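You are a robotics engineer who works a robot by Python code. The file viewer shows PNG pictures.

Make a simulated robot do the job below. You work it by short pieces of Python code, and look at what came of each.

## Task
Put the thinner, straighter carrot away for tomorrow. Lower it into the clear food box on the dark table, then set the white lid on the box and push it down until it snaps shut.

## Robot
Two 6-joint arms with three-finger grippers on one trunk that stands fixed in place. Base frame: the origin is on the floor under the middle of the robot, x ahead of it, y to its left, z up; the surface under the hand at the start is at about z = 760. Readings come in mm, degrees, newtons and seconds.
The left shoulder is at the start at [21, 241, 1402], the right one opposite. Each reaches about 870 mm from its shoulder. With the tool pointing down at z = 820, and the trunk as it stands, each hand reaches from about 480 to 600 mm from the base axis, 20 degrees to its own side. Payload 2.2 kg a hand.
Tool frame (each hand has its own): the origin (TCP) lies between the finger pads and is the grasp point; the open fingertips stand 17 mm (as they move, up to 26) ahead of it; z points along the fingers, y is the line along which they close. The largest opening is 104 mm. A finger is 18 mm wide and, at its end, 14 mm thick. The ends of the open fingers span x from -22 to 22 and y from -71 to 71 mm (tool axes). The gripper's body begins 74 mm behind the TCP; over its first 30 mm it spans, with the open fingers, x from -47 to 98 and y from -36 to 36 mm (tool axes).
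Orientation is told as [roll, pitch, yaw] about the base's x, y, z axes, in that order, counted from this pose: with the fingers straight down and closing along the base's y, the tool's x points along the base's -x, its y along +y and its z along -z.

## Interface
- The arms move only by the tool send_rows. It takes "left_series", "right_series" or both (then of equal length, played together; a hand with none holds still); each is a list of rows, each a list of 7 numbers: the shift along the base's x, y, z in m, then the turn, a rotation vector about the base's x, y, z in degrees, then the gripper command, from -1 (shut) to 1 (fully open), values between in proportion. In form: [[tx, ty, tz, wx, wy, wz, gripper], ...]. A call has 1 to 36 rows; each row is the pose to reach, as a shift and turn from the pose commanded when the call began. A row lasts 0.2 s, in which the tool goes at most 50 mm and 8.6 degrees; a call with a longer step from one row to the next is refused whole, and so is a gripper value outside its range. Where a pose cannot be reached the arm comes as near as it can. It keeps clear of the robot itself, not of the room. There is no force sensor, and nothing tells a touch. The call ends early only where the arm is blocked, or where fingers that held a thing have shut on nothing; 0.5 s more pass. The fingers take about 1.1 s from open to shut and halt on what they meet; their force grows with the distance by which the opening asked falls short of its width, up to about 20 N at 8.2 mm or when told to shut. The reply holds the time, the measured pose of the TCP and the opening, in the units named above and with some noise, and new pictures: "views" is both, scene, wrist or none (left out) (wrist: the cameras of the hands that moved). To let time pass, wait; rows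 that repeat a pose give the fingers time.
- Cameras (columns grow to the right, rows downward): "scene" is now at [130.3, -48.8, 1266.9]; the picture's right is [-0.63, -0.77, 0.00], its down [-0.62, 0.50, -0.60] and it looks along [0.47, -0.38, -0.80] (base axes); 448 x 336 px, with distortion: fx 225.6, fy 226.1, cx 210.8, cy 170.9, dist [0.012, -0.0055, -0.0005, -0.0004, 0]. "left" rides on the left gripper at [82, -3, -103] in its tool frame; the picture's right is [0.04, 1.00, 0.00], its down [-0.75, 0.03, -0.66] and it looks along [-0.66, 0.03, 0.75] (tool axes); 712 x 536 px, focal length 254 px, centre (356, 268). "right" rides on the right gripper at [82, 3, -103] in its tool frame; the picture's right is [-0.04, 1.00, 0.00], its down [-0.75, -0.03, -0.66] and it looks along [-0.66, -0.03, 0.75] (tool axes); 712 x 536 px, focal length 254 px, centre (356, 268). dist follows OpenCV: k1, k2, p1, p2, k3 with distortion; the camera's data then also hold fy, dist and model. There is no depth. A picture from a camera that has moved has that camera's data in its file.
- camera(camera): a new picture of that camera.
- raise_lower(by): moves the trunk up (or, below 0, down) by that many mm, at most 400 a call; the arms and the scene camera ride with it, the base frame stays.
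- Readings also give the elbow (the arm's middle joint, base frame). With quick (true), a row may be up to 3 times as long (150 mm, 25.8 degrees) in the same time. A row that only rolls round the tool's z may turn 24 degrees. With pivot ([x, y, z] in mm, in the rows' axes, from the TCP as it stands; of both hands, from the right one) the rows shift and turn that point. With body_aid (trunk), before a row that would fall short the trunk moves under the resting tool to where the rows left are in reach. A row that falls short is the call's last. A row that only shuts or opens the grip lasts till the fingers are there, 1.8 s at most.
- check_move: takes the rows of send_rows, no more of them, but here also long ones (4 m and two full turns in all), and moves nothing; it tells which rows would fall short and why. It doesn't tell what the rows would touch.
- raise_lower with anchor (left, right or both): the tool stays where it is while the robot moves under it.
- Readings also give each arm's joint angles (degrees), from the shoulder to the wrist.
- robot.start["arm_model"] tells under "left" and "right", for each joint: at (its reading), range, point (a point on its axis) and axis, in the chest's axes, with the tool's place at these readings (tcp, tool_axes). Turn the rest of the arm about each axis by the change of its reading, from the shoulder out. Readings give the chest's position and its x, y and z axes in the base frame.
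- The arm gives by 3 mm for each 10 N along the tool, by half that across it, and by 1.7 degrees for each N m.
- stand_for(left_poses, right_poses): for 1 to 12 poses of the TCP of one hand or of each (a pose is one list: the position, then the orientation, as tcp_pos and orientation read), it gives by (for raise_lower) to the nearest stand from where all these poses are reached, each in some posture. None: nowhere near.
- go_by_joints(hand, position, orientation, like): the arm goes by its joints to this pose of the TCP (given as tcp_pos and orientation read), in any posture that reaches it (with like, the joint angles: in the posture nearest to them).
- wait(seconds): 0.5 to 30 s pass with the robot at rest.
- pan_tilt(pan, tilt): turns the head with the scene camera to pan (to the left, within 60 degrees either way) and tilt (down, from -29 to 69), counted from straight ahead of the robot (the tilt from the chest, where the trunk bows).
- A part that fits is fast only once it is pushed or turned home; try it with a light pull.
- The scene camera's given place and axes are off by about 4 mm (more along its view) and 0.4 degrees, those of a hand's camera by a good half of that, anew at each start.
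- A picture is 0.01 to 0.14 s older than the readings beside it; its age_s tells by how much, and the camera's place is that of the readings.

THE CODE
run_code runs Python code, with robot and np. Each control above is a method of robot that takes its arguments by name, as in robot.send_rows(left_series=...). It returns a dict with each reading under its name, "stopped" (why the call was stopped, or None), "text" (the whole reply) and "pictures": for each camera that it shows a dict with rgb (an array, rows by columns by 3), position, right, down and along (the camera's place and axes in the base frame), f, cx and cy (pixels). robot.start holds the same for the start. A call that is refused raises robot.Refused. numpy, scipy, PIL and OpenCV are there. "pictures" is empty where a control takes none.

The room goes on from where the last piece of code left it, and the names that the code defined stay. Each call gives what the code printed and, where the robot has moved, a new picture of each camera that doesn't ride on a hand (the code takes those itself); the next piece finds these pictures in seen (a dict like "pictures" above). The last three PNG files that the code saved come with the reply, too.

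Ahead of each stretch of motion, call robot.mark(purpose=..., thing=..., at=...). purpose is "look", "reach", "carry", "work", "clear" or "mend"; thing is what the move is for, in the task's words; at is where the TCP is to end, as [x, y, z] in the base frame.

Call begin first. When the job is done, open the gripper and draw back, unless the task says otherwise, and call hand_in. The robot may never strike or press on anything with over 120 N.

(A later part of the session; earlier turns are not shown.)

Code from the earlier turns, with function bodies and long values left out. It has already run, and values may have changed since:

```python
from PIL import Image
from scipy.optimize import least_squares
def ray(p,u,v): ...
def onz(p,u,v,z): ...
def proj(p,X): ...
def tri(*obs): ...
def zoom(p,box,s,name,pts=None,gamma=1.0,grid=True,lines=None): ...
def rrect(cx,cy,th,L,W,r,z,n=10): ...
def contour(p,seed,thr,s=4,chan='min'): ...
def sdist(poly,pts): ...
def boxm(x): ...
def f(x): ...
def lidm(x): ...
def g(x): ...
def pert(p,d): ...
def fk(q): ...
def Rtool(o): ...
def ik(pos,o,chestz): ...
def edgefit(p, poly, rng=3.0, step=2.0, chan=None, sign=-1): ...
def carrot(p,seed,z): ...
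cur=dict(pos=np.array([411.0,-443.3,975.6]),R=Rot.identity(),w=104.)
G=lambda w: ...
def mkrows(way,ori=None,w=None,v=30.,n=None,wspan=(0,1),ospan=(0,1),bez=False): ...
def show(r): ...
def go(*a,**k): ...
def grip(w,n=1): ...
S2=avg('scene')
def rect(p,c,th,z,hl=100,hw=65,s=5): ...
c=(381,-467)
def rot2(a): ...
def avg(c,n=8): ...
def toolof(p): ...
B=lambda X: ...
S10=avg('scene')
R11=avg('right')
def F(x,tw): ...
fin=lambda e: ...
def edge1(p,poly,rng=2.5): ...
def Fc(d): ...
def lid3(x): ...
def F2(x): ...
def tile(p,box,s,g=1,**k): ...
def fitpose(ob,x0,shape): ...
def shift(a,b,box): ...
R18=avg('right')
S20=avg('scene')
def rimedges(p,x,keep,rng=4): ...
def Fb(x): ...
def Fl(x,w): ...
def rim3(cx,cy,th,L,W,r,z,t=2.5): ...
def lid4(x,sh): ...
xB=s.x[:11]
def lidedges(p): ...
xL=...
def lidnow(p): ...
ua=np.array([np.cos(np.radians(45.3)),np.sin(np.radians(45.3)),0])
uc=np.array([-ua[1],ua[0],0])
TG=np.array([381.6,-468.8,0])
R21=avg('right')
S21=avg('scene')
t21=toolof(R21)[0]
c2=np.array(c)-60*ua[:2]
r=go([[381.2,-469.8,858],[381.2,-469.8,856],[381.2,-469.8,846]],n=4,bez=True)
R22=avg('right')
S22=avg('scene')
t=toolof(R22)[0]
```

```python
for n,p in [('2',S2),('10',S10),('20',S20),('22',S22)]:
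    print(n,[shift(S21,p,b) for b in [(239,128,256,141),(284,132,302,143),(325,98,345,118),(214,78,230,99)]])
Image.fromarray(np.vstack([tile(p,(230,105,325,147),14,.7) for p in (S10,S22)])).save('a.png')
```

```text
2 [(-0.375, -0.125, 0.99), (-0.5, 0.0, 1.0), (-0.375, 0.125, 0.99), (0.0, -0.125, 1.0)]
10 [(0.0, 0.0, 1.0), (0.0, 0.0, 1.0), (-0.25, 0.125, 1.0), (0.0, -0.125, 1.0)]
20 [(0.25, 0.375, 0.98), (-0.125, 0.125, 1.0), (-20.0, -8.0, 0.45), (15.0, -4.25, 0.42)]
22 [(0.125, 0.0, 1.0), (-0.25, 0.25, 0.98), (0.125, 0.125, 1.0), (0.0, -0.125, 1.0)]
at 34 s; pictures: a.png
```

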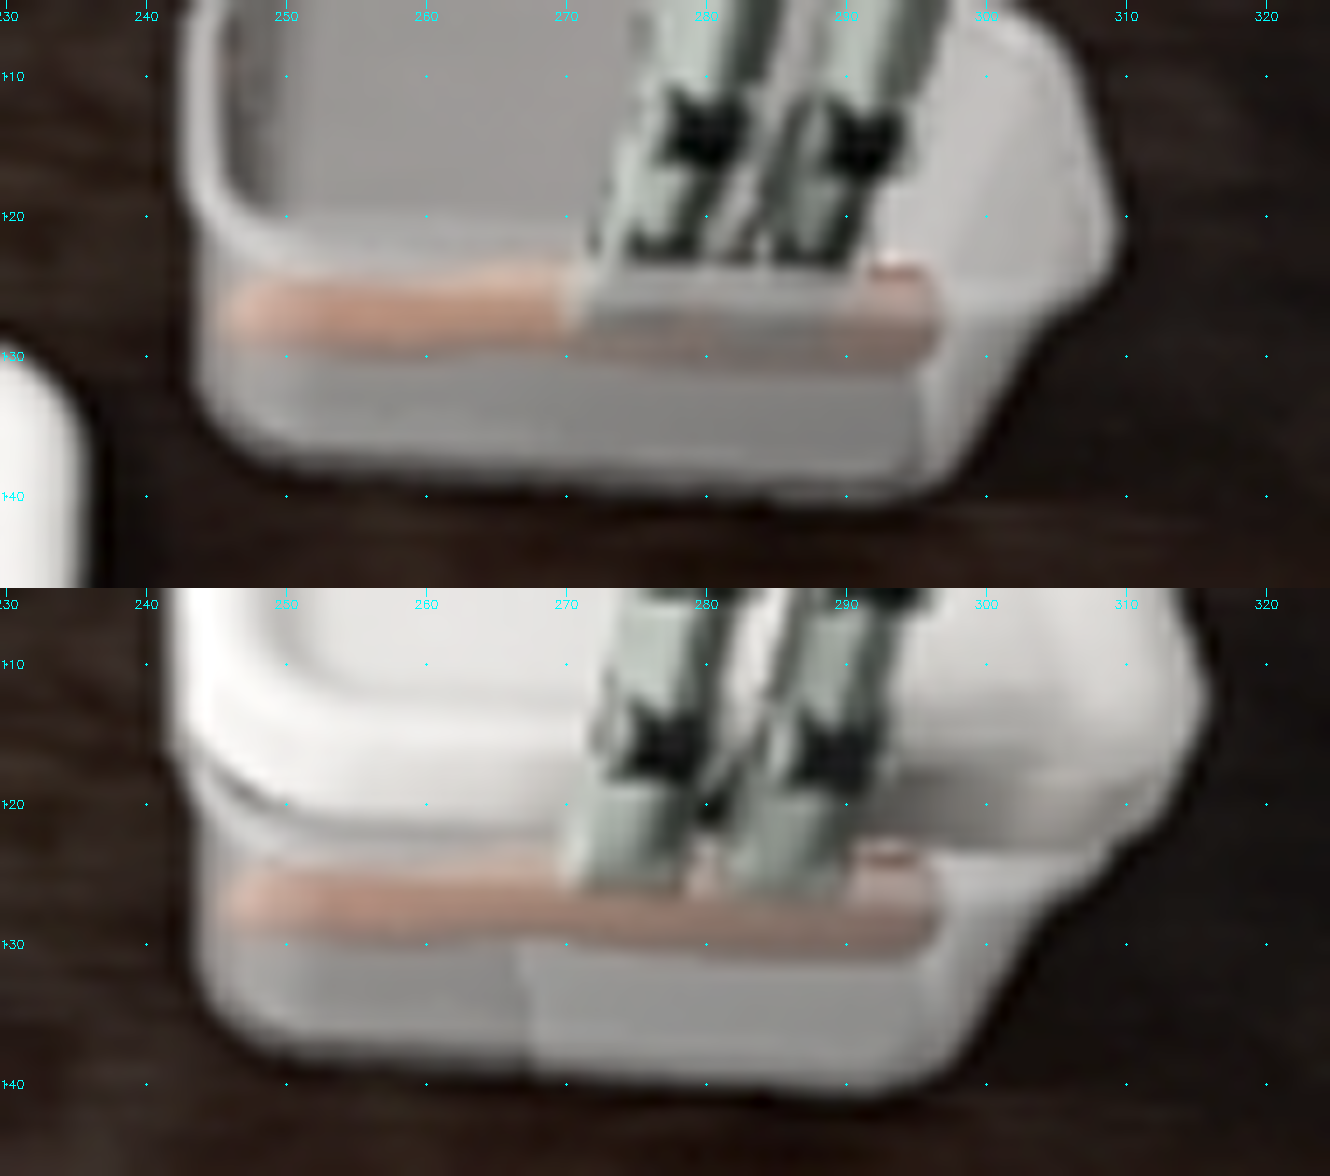

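```python
def look(r,ref=None):
    Rn=avg('right');Sn=avg('scene');t=toolof(Rn)[0];print('tool',t,B(t),B(r['right_tcp_pos']))
    print('lid in hand',[shift(R22,Rn,b) for b in [(215,40,280,130),(420,20,490,120),(305,315,350,350)]])
    print('box',[shift(S22,Sn,b) for b in [(239,131,256,141),(284,133,302,143)]])
    zoom(Rn,(156,0,556,400),3,'a.png');zoom(Sn,(220,70,330,155),11,'b.png',gamma=.7);return Rn,Sn
r=go([[382.1,-468.9,844],[382.1,-468.9,829]],[0,-0.2,45.0],n=5)
R23,S23=look(r)
```

```text
t 35.9 stopped None tcp [380.9, -468.2, 828.8] [-0.1, 0.3, 45.0] w 96.2 cmd [ 382.1 -468.9  829. ]
tool [ 381.09 -468.56  829.32] [-1.04 -1.16] [-0.92 -0.77]
lid in hand [(1.125, 0.125, 1.0), (-1.125, 0.125, 1.0), (0.875, 0.875, 1.0)]
box [(-0.25, -0.25, 1.0), (0.25, -0.375, 0.98)]
at 36 s; pictures: scene, a.png, b.png
```

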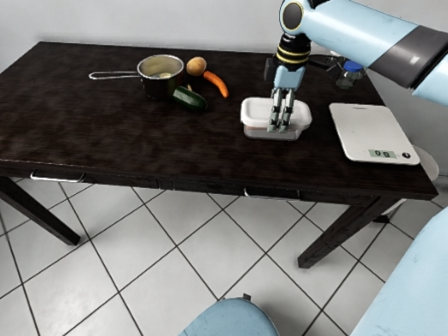

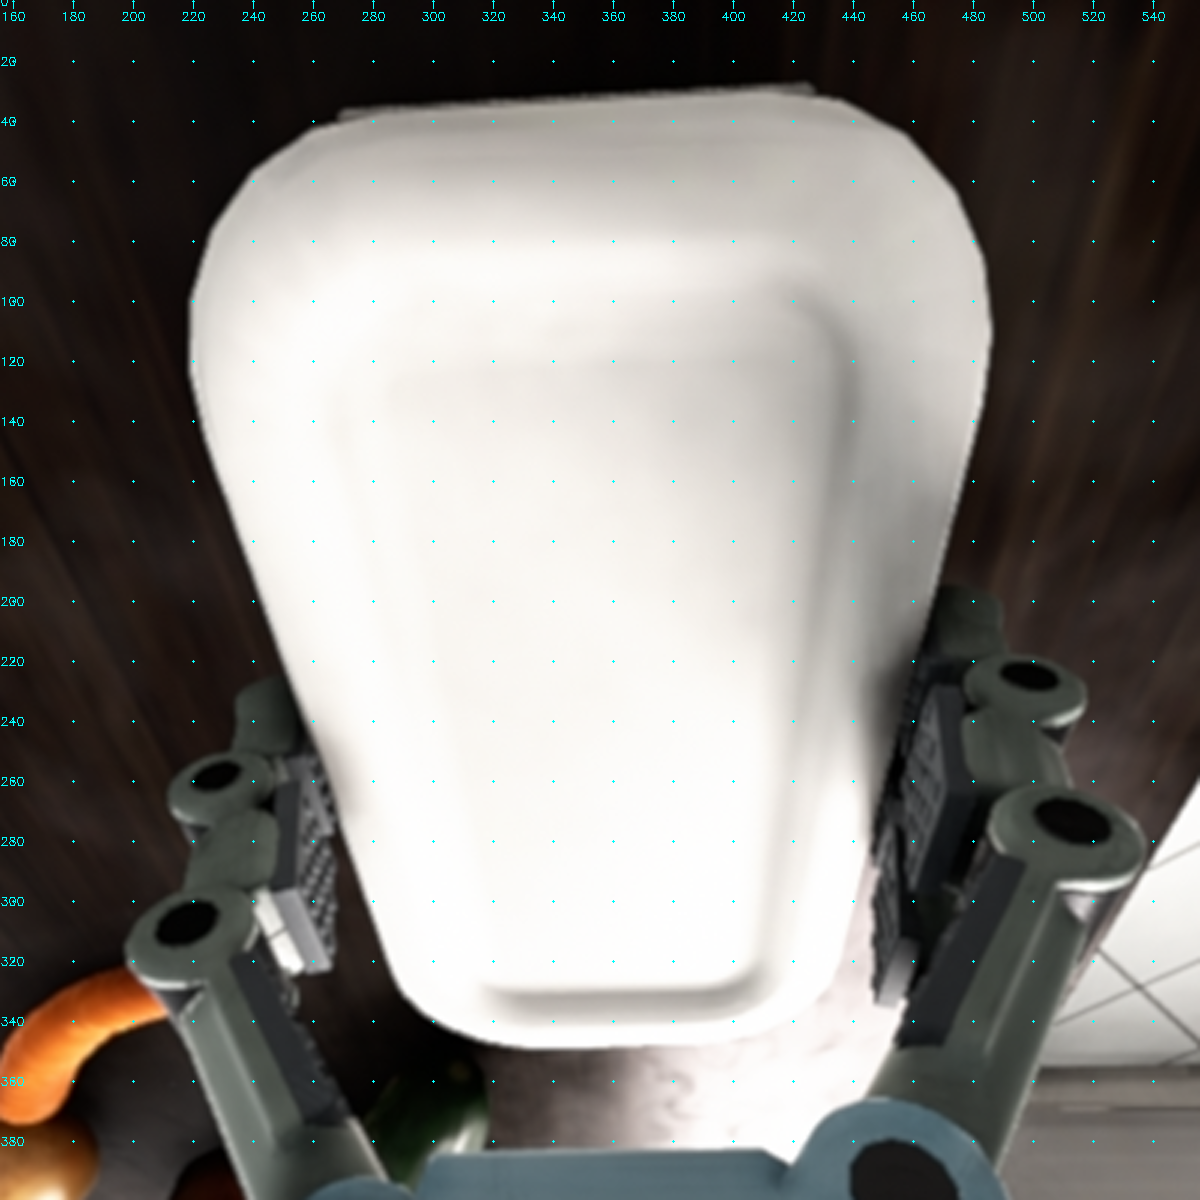

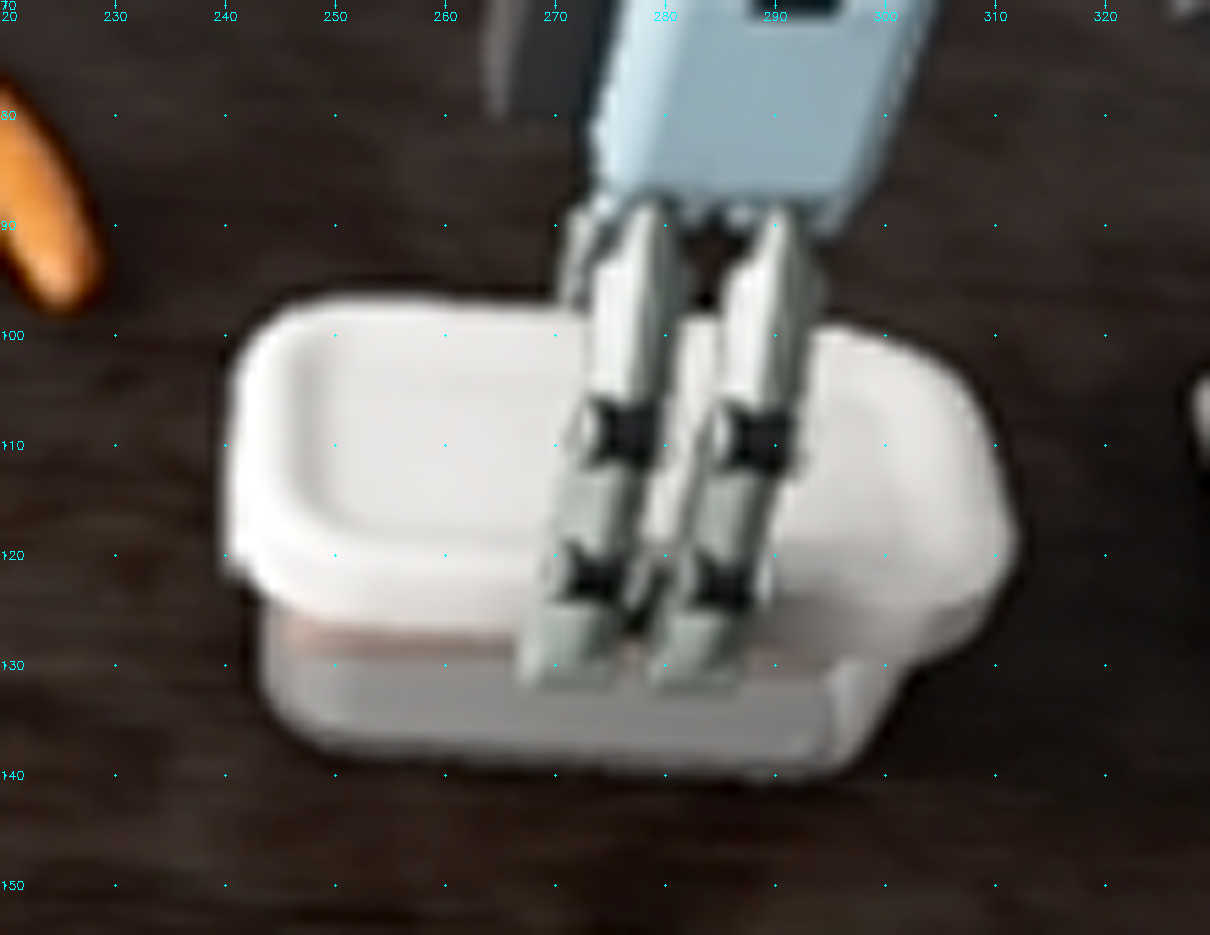

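```python
robot.mark(purpose='work',thing='the white lid',at=[381,-469,821])
r=go([[381.9,-469.2,820]],n=3)
R24,S24=look(r)
```

```text
t 36.8 stopped None tcp [379.8, -469.6, 826.2] [0.0, 0.0, 45.1] w 97.3 cmd [ 381.9 -469.2  820. ]
tool [ 381.21 -469.74  827.95] [-1.8  -2.08] [-2.69 -0.98]
lid in hand [(-0.125, 0.0, 1.0), (0.375, -0.125, 1.0), (1.125, 0.75, 1.0)]
box [(-0.375, -0.25, 1.0), (0.0, -0.375, 0.98)]
at 37 s; pictures: scene, a.png, b.png
```

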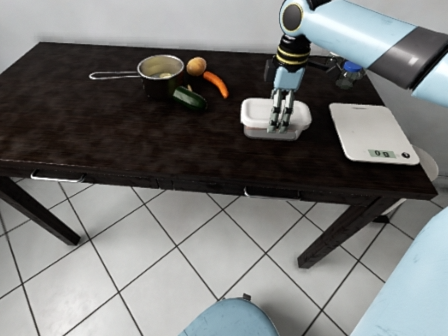

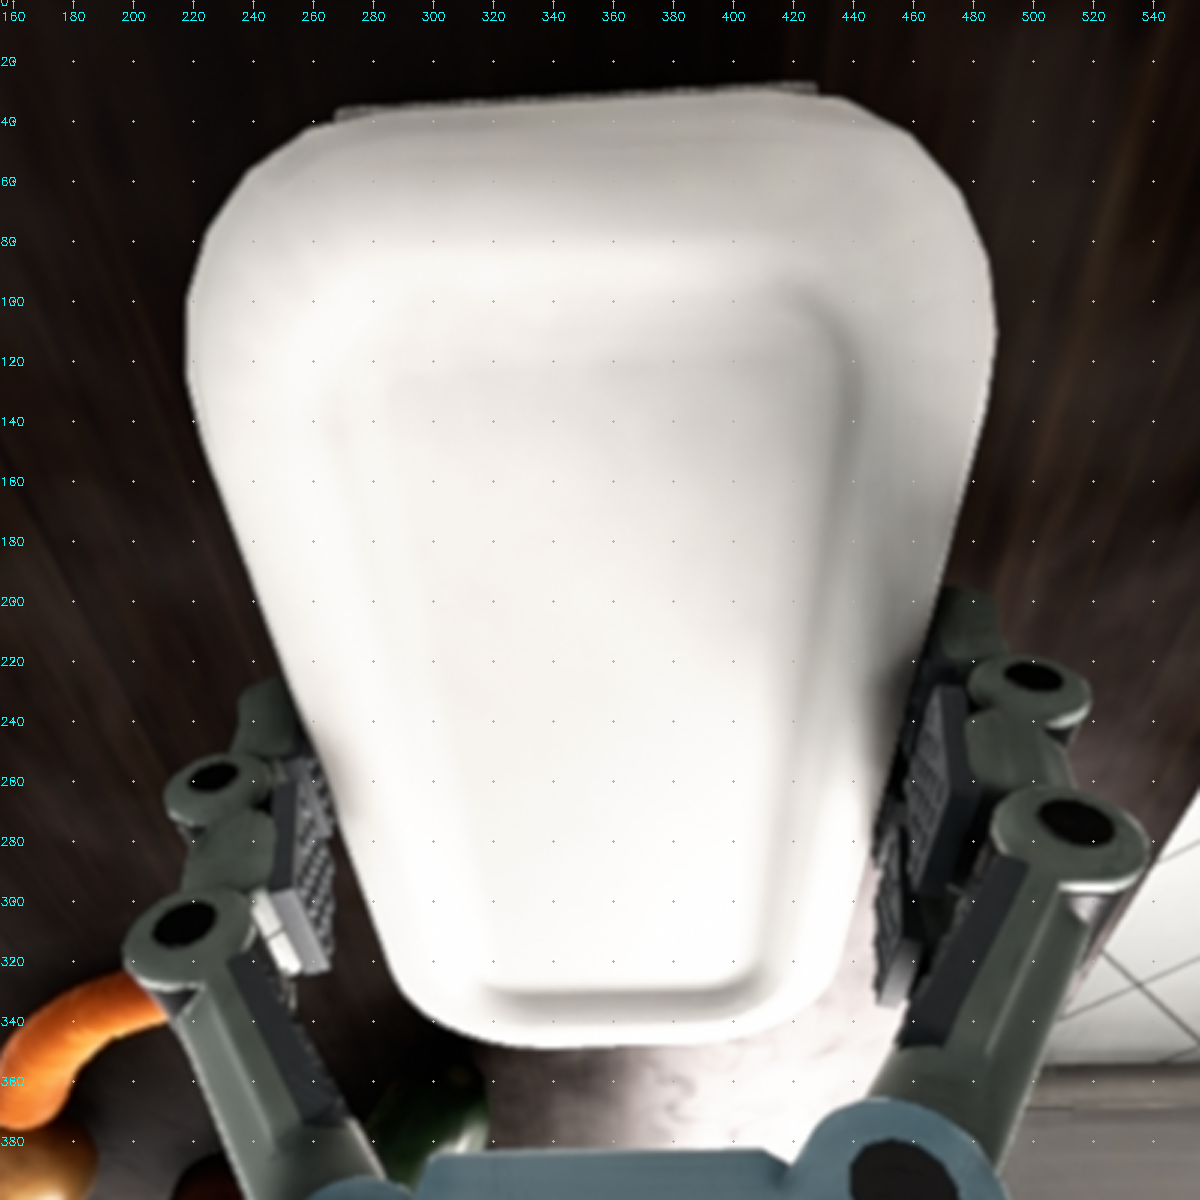

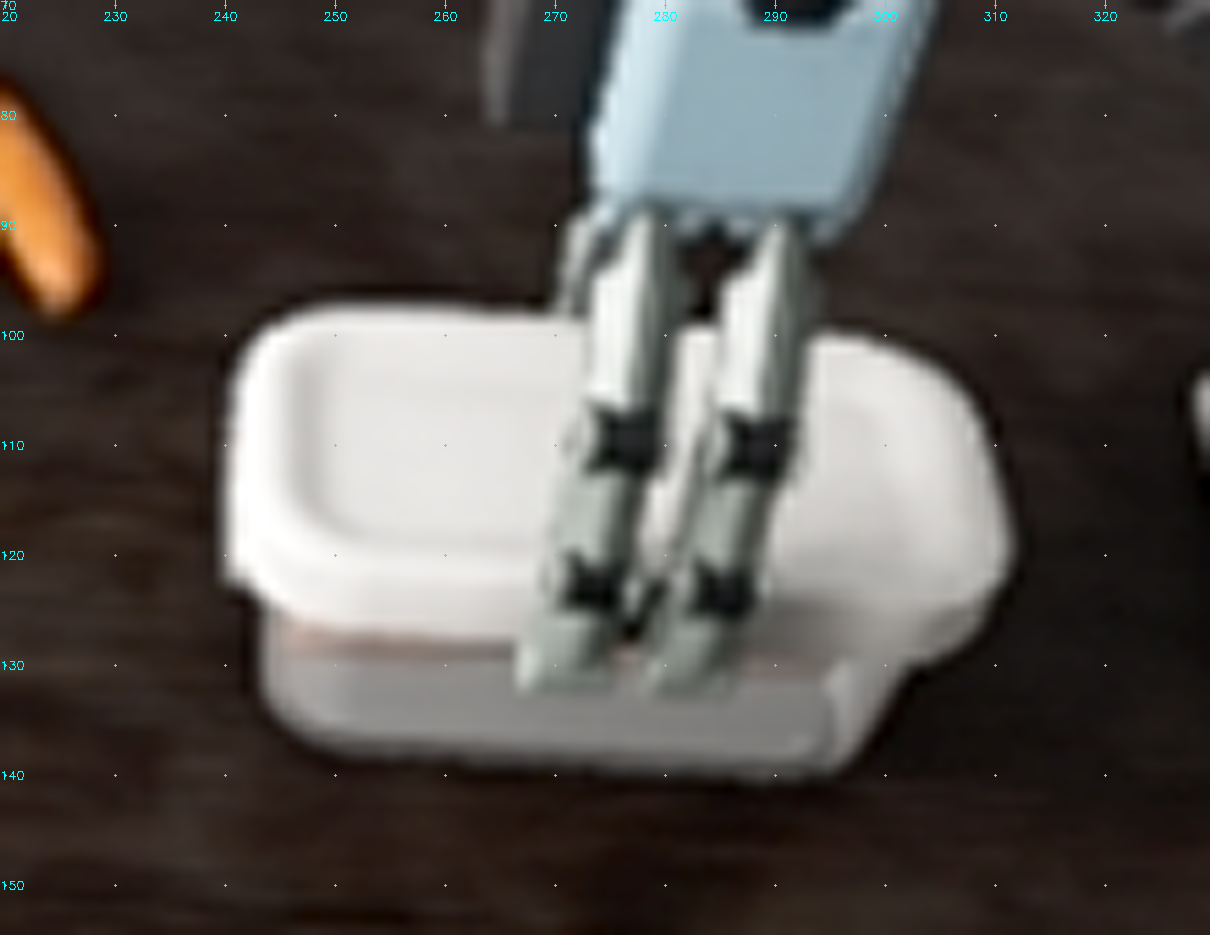

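```python
r=go([[381.9,-469.2,813.5]],n=3)
R25,S25=look(r)
```

```text
t 38.5 stopped None tcp [380.2, -469.5, 817.5] [-0.1, -0.2, 45.1] w 101.5 cmd [ 381.9 -469.2  813.5]
tool [ 382.4  -470.52  819.14] [-1.52 -3.47] [-2.34 -1.19]
lid in hand [(-10.375, 0.875, 1.0), (10.375, 0.125, 0.99), (-8.125, 8.0, 0.89)]
box [(-0.25, -0.5, 1.0), (0.25, -0.5, 0.97)]
at 39 s; pictures: scene, a.png, b.png
```

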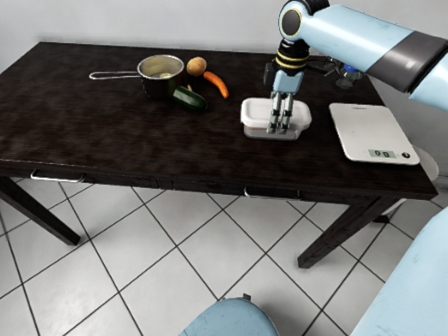

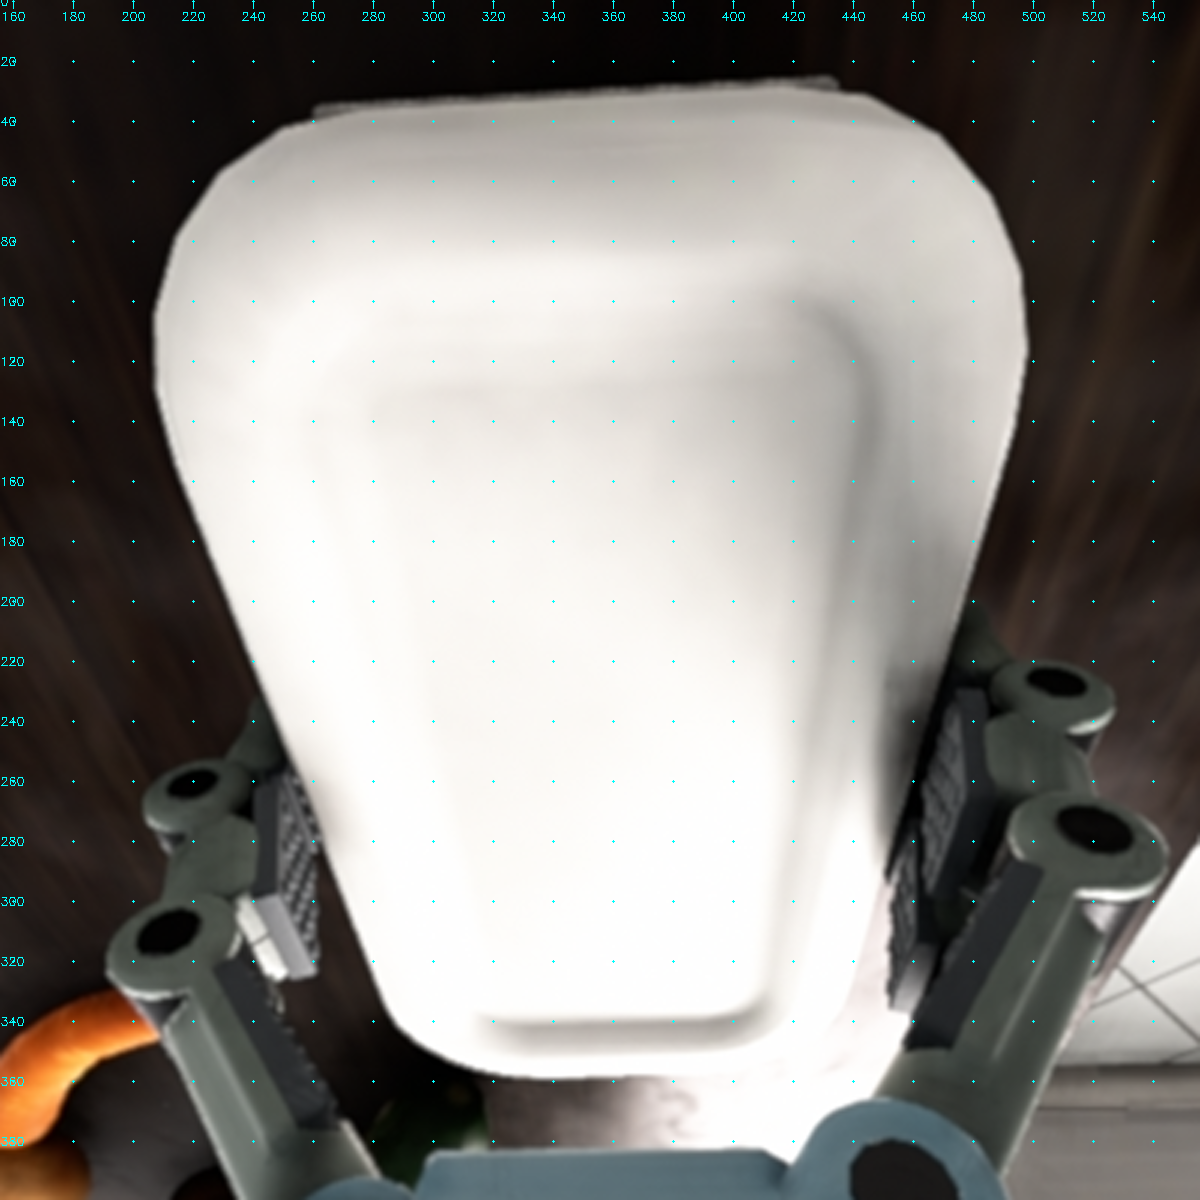

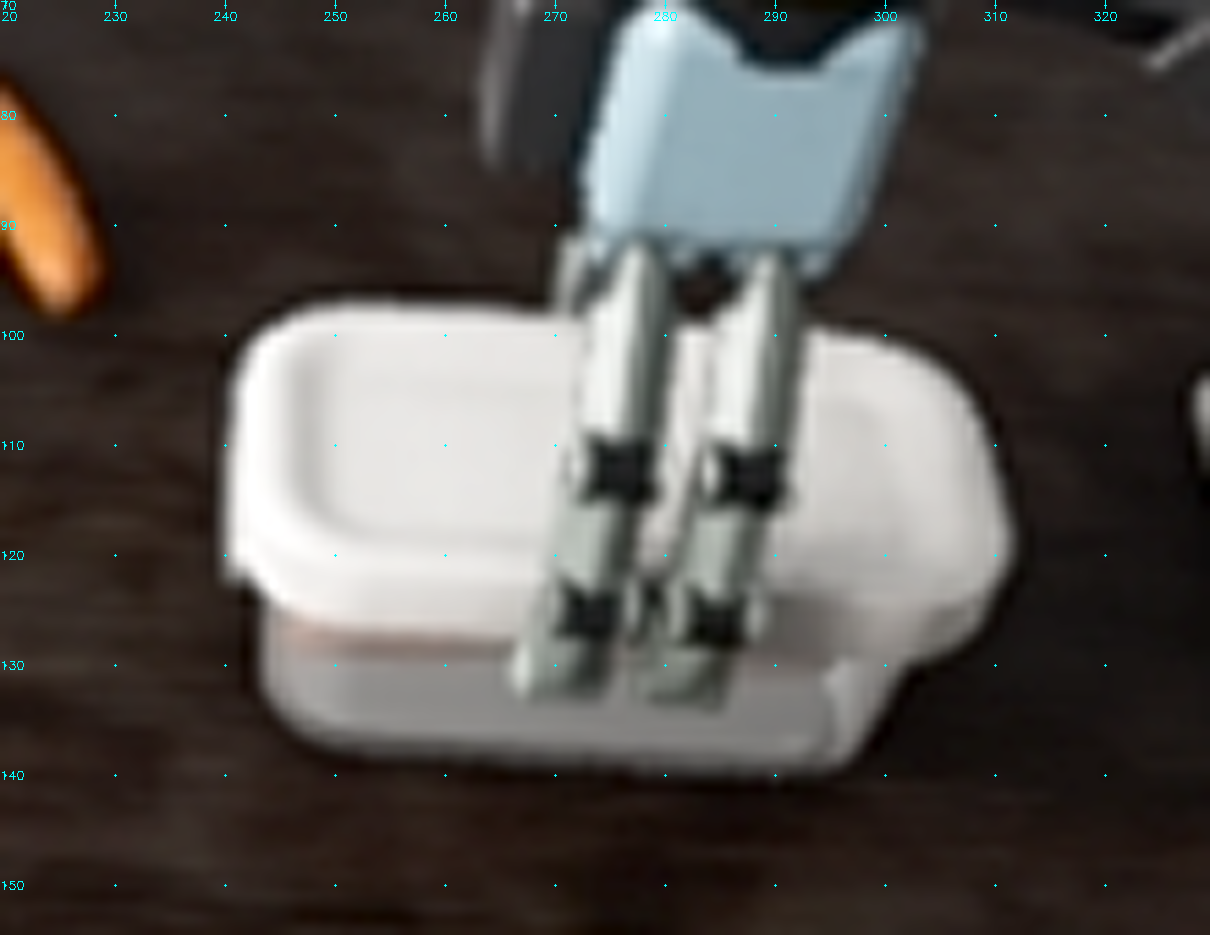

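```python
robot.mark(purpose='clear',thing='the white lid',at=[381,-469,866])
r=go([[381.9,-469.2,818.5]],w=104,n=3,wspan=(0,.3))
R26=avg('right');zoom(R26,(156,0,556,400),3,'c.png')
```

```text
t 39.5 stopped None tcp [379.6, -469.5, 816.4] [0.0, -0.1, 45.1] w 104.0 cmd [ 381.9 -469.2  818.5]
at 40 s; pictures: scene, c.png
```

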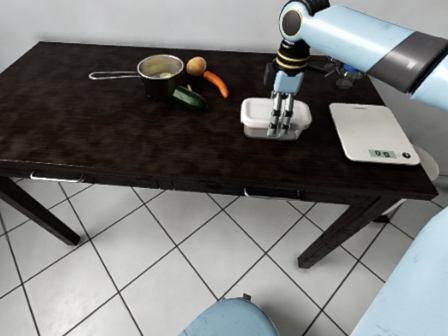

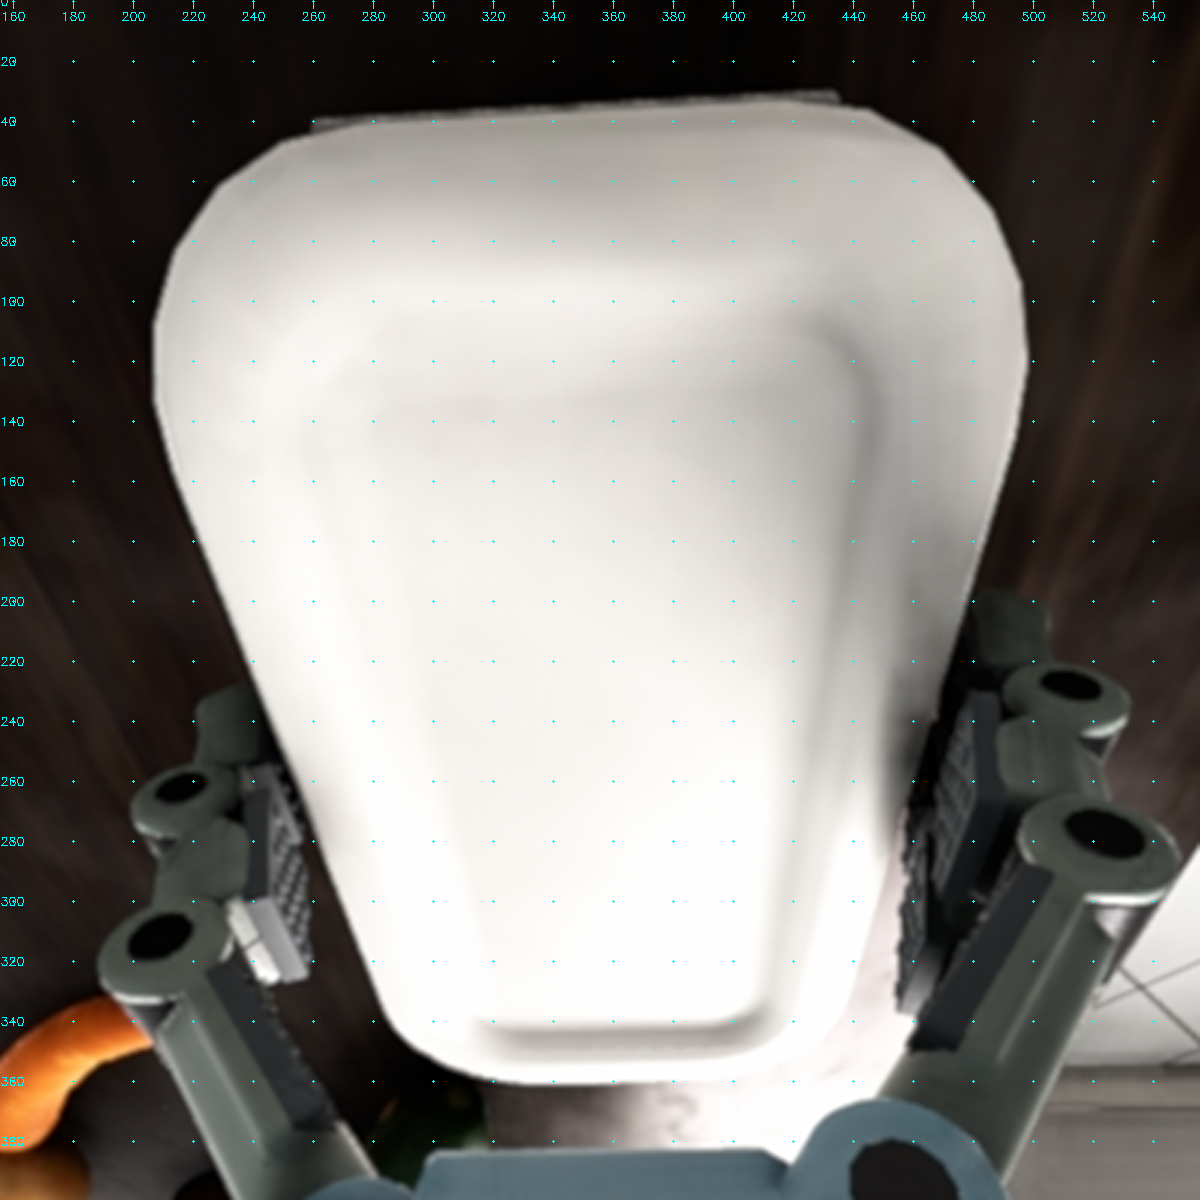

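```python
robot.mark(purpose='reach',thing='the white lid',at=[381,-469,855])
z0=cur['pos'][2]
rows=[[0,0,(z-z0)/1000,0,0,0,g] for z,g in [(830,1),(848,1),(861,1),(865,1),(866,-1),(866,-1)]]
r=robot.send_rows(right_series=rows);cur['pos'][2]=866;cur['w']=0;show(r)
R27,S27=look(r)
def lidpose(p,x0,keep):
    sh=xL[18:24]
    for rng in (5,3):
        e=fin(edgefit(p,proj(p,lid4(x0,sh)),rng));e=e[keep(e[:,0],e[:,1])]
        s=least_squares(lambda x:sdist(proj(p,lid4(x,sh)),e)-xL[24],x0,loss='cauchy',f_scale=.4);x0=s.x
    return x0,np.median(abs(s.fun))
for p in (R23,R24,R26): print(lidpose(p,np.array([380,-469,814,45.3,0.8,0]),lambda u,v:(((u<258)|(u>438))&(v<190))|((v>300)&(u<372))))
print(lidpose(R27,np.array([380,-469,814,45.3,0.8,0]),lambda u,v:(((u<285)|(u>410))&(v<185))|((v>295)&(u>335)&(u<380))))
```

```text
t 41.5 stopped None tcp [380.9, -469.4, 865.6] [-0.2, -0.1, 45.1] w 16.7 cmd [ 381.9 -469.2  866. ]
tool [ 381.2  -468.58  865.82] [-0.98 -1.26] [-1.77 -1.62]
lid in hand [(20.0, 1.875, 0.74), (-20.0, 5.125, 0.81), (-5.75, -8.0, 0.2)]
box [(-0.25, -0.5, 1.0), (0.25, -0.75, 0.98)]
(array([ 380.53, -468.39,  815.08,   45.1 ,    0.22,    0.1 ]), np.float64(0.09982655697744847))
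(array([ 380.49, -469.62,  814.25,   45.15,    0.65,    0.21]), np.float64(0.08420736531093342))
(array([ 380.49, -469.98,  814.16,   45.04,    0.49,    0.22]), np.float64(0.11042204858235505))
(array([ 380.67, -468.5 ,  813.25,   45.22,    0.8 ,    0.34]), np.float64(0.06690144273106946))
at 42 s; pictures: scene, a.png, b.png
```

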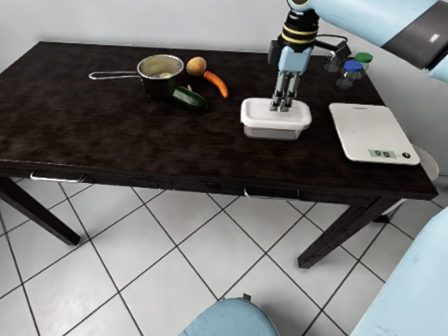

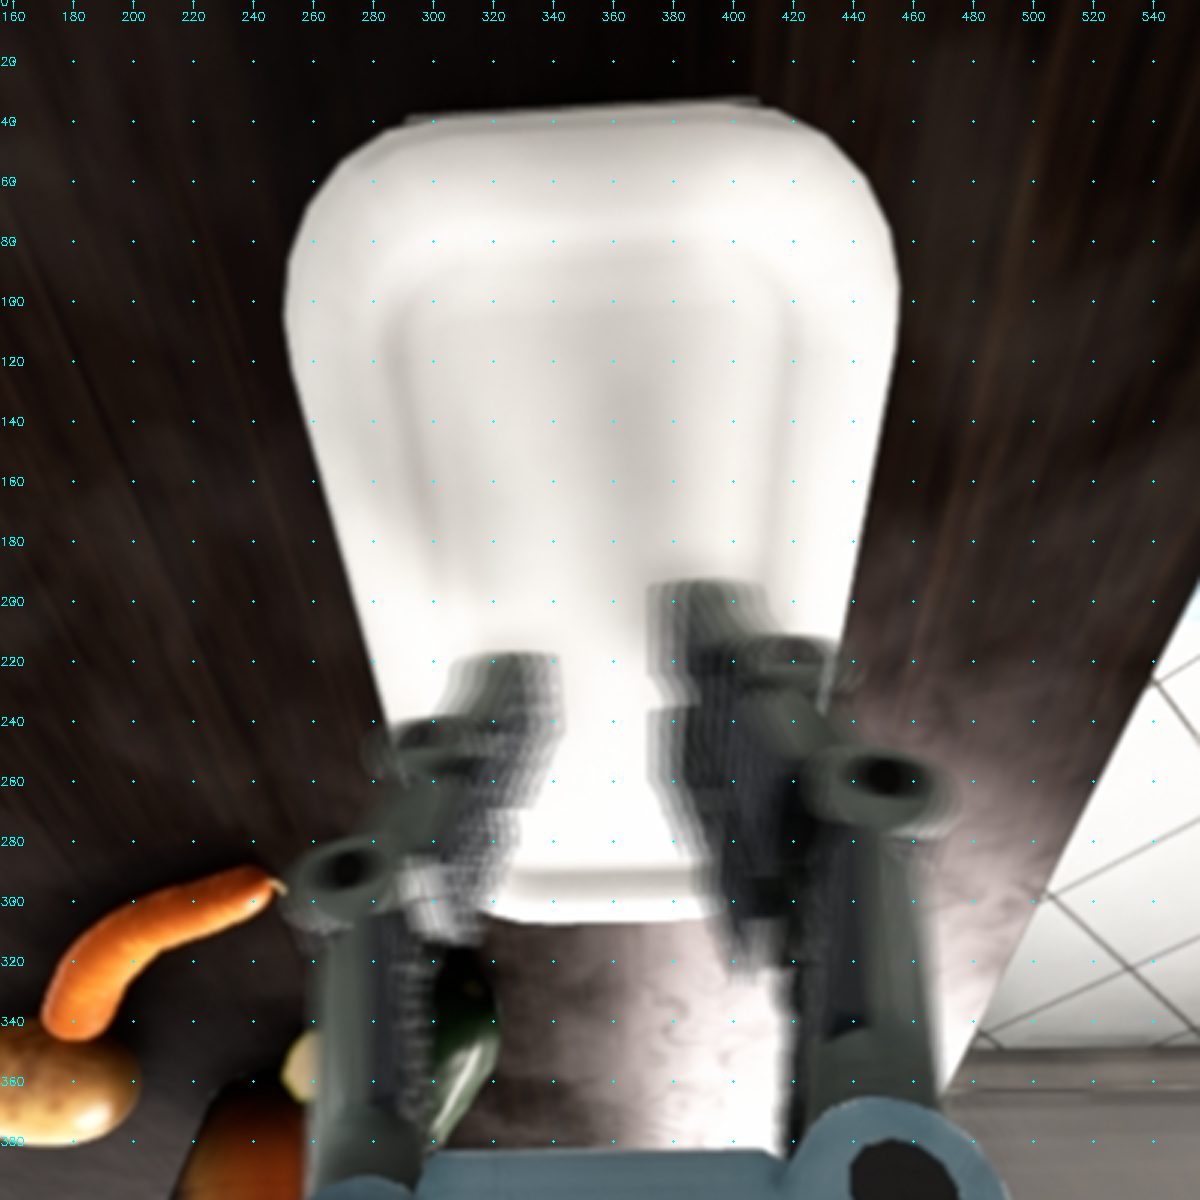

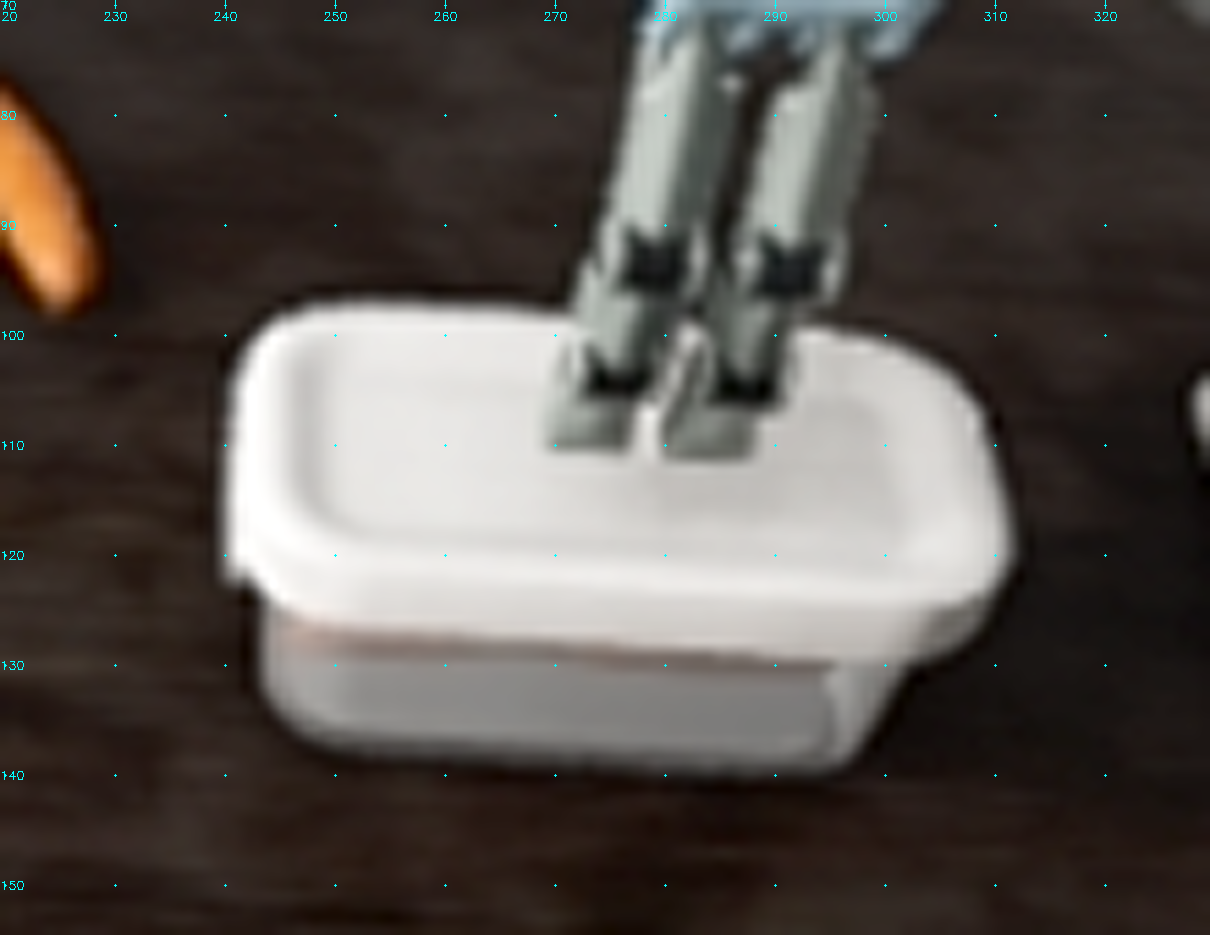

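```python
robot.mark(purpose='work',thing='the white lid',at=[381,-469,849])
r=go([[381.5,-468.6,843]],n=6)
R28,S28=look(r)
kp=lambda u,v:(((u<275)|(u>420))&(v<200))|((v>305)&(u>345)&(u<372))|((v>200)&(v<275)&(u<290))
print(lidpose(R28,np.array([380,-469,814,45.3,0.8,0]),kp))
print([shift(S27,S28,b) for b in [(236,93,258,112),(298,100,316,128),(236,115,258,129)]])
```

```text
t 43.0 stopped None tcp [382.2, -469.7, 847.4] [-0.4, -0.1, 45.1] w 0.1 cmd [ 381.5 -468.6  843. ]
tool [ 380.62 -470.11  848.86] [-2.47 -1.92] [-1.07 -2.75]
lid in hand [(20.0, -0.25, 0.94), (-18.375, 1.25, 0.98), (10.375, -4.875, 0.41)]
box [(-0.375, -0.375, 1.0), (0.0, -0.625, 0.98)]
(array([ 380.29, -469.55,  813.46,   45.15,    0.63,   -0.15]), np.float64(0.06540580324015144))
[(-0.125, 0.125, 1.0), (-0.25, 0.125, 1.0), (0.0, 0.25, 1.0)]
at 43 s; pictures: scene, a.png, b.png
```

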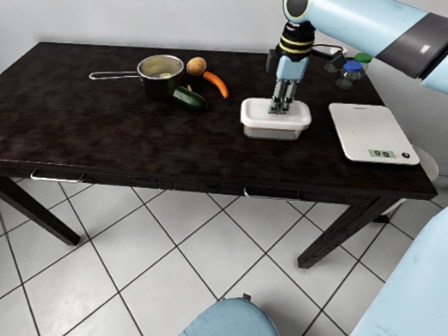

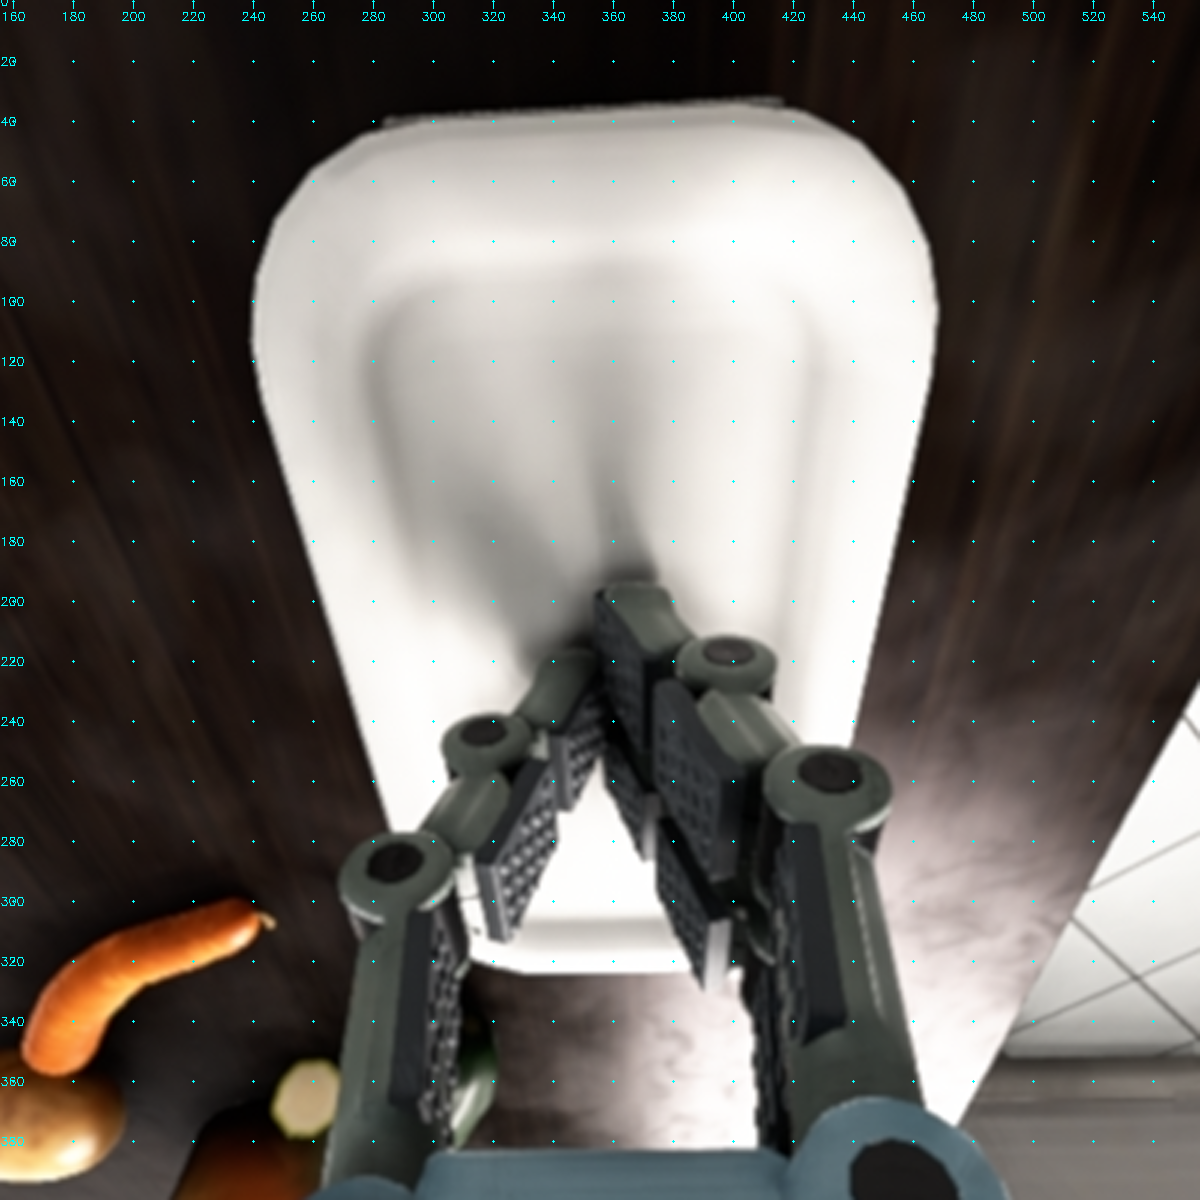

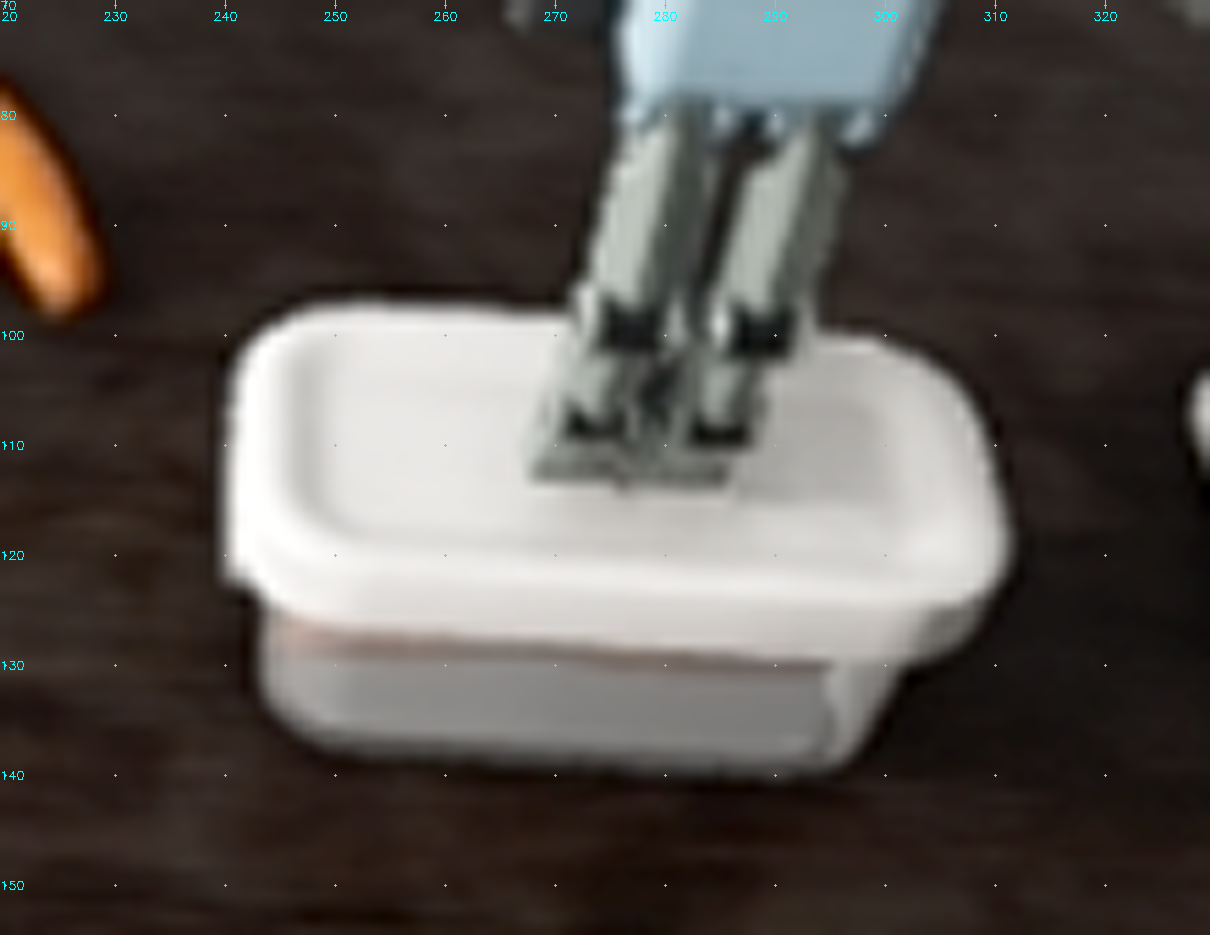

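```python
r=go([[381.5,-468.6,832.5]],n=4)
R29,S29=look(r)
print(lidpose(R29,np.array([380,-469,814,45.3,0.8,0]),kp))
print([shift(S27,S29,b) for b in [(236,93,258,112),(298,100,316,128),(236,115,258,129),(214,78,230,99),(325,98,345,118)]])
print([shift(R28,R29,b) for b in [(160,320,200,362),(215,295,250,320)]])
```

```text
t 44.0 stopped None tcp [380.4, -469.6, 847.2] [-0.7, 0.1, 45.2] w 0.1 cmd [ 381.5 -468.6  832.5]
tool [ 380.76 -470.85  847.2 ] [-2.91 -2.54] [-2.27 -1.41]
lid in hand [(20.0, -0.5, 0.95), (-17.75, 1.375, 0.98), (10.375, -3.875, 0.41)]
box [(-0.625, -0.5, 1.0), (-0.25, -0.75, 0.98)]
(array([ 380.51, -470.56,  812.61,   45.07,    0.77,   -0.4 ]), np.float64(0.061183478575242534))
[(-0.25, 0.25, 1.0), (-0.625, 0.125, 1.0), (-0.125, 0.25, 1.0), (0.0, 0.5, 1.0), (-0.875, 0.25, 1.0)]
[(-0.125, 0.125, 1.0), (-0.25, 0.375, 1.0)]
at 44 s; pictures: scene, a.png, b.png
```

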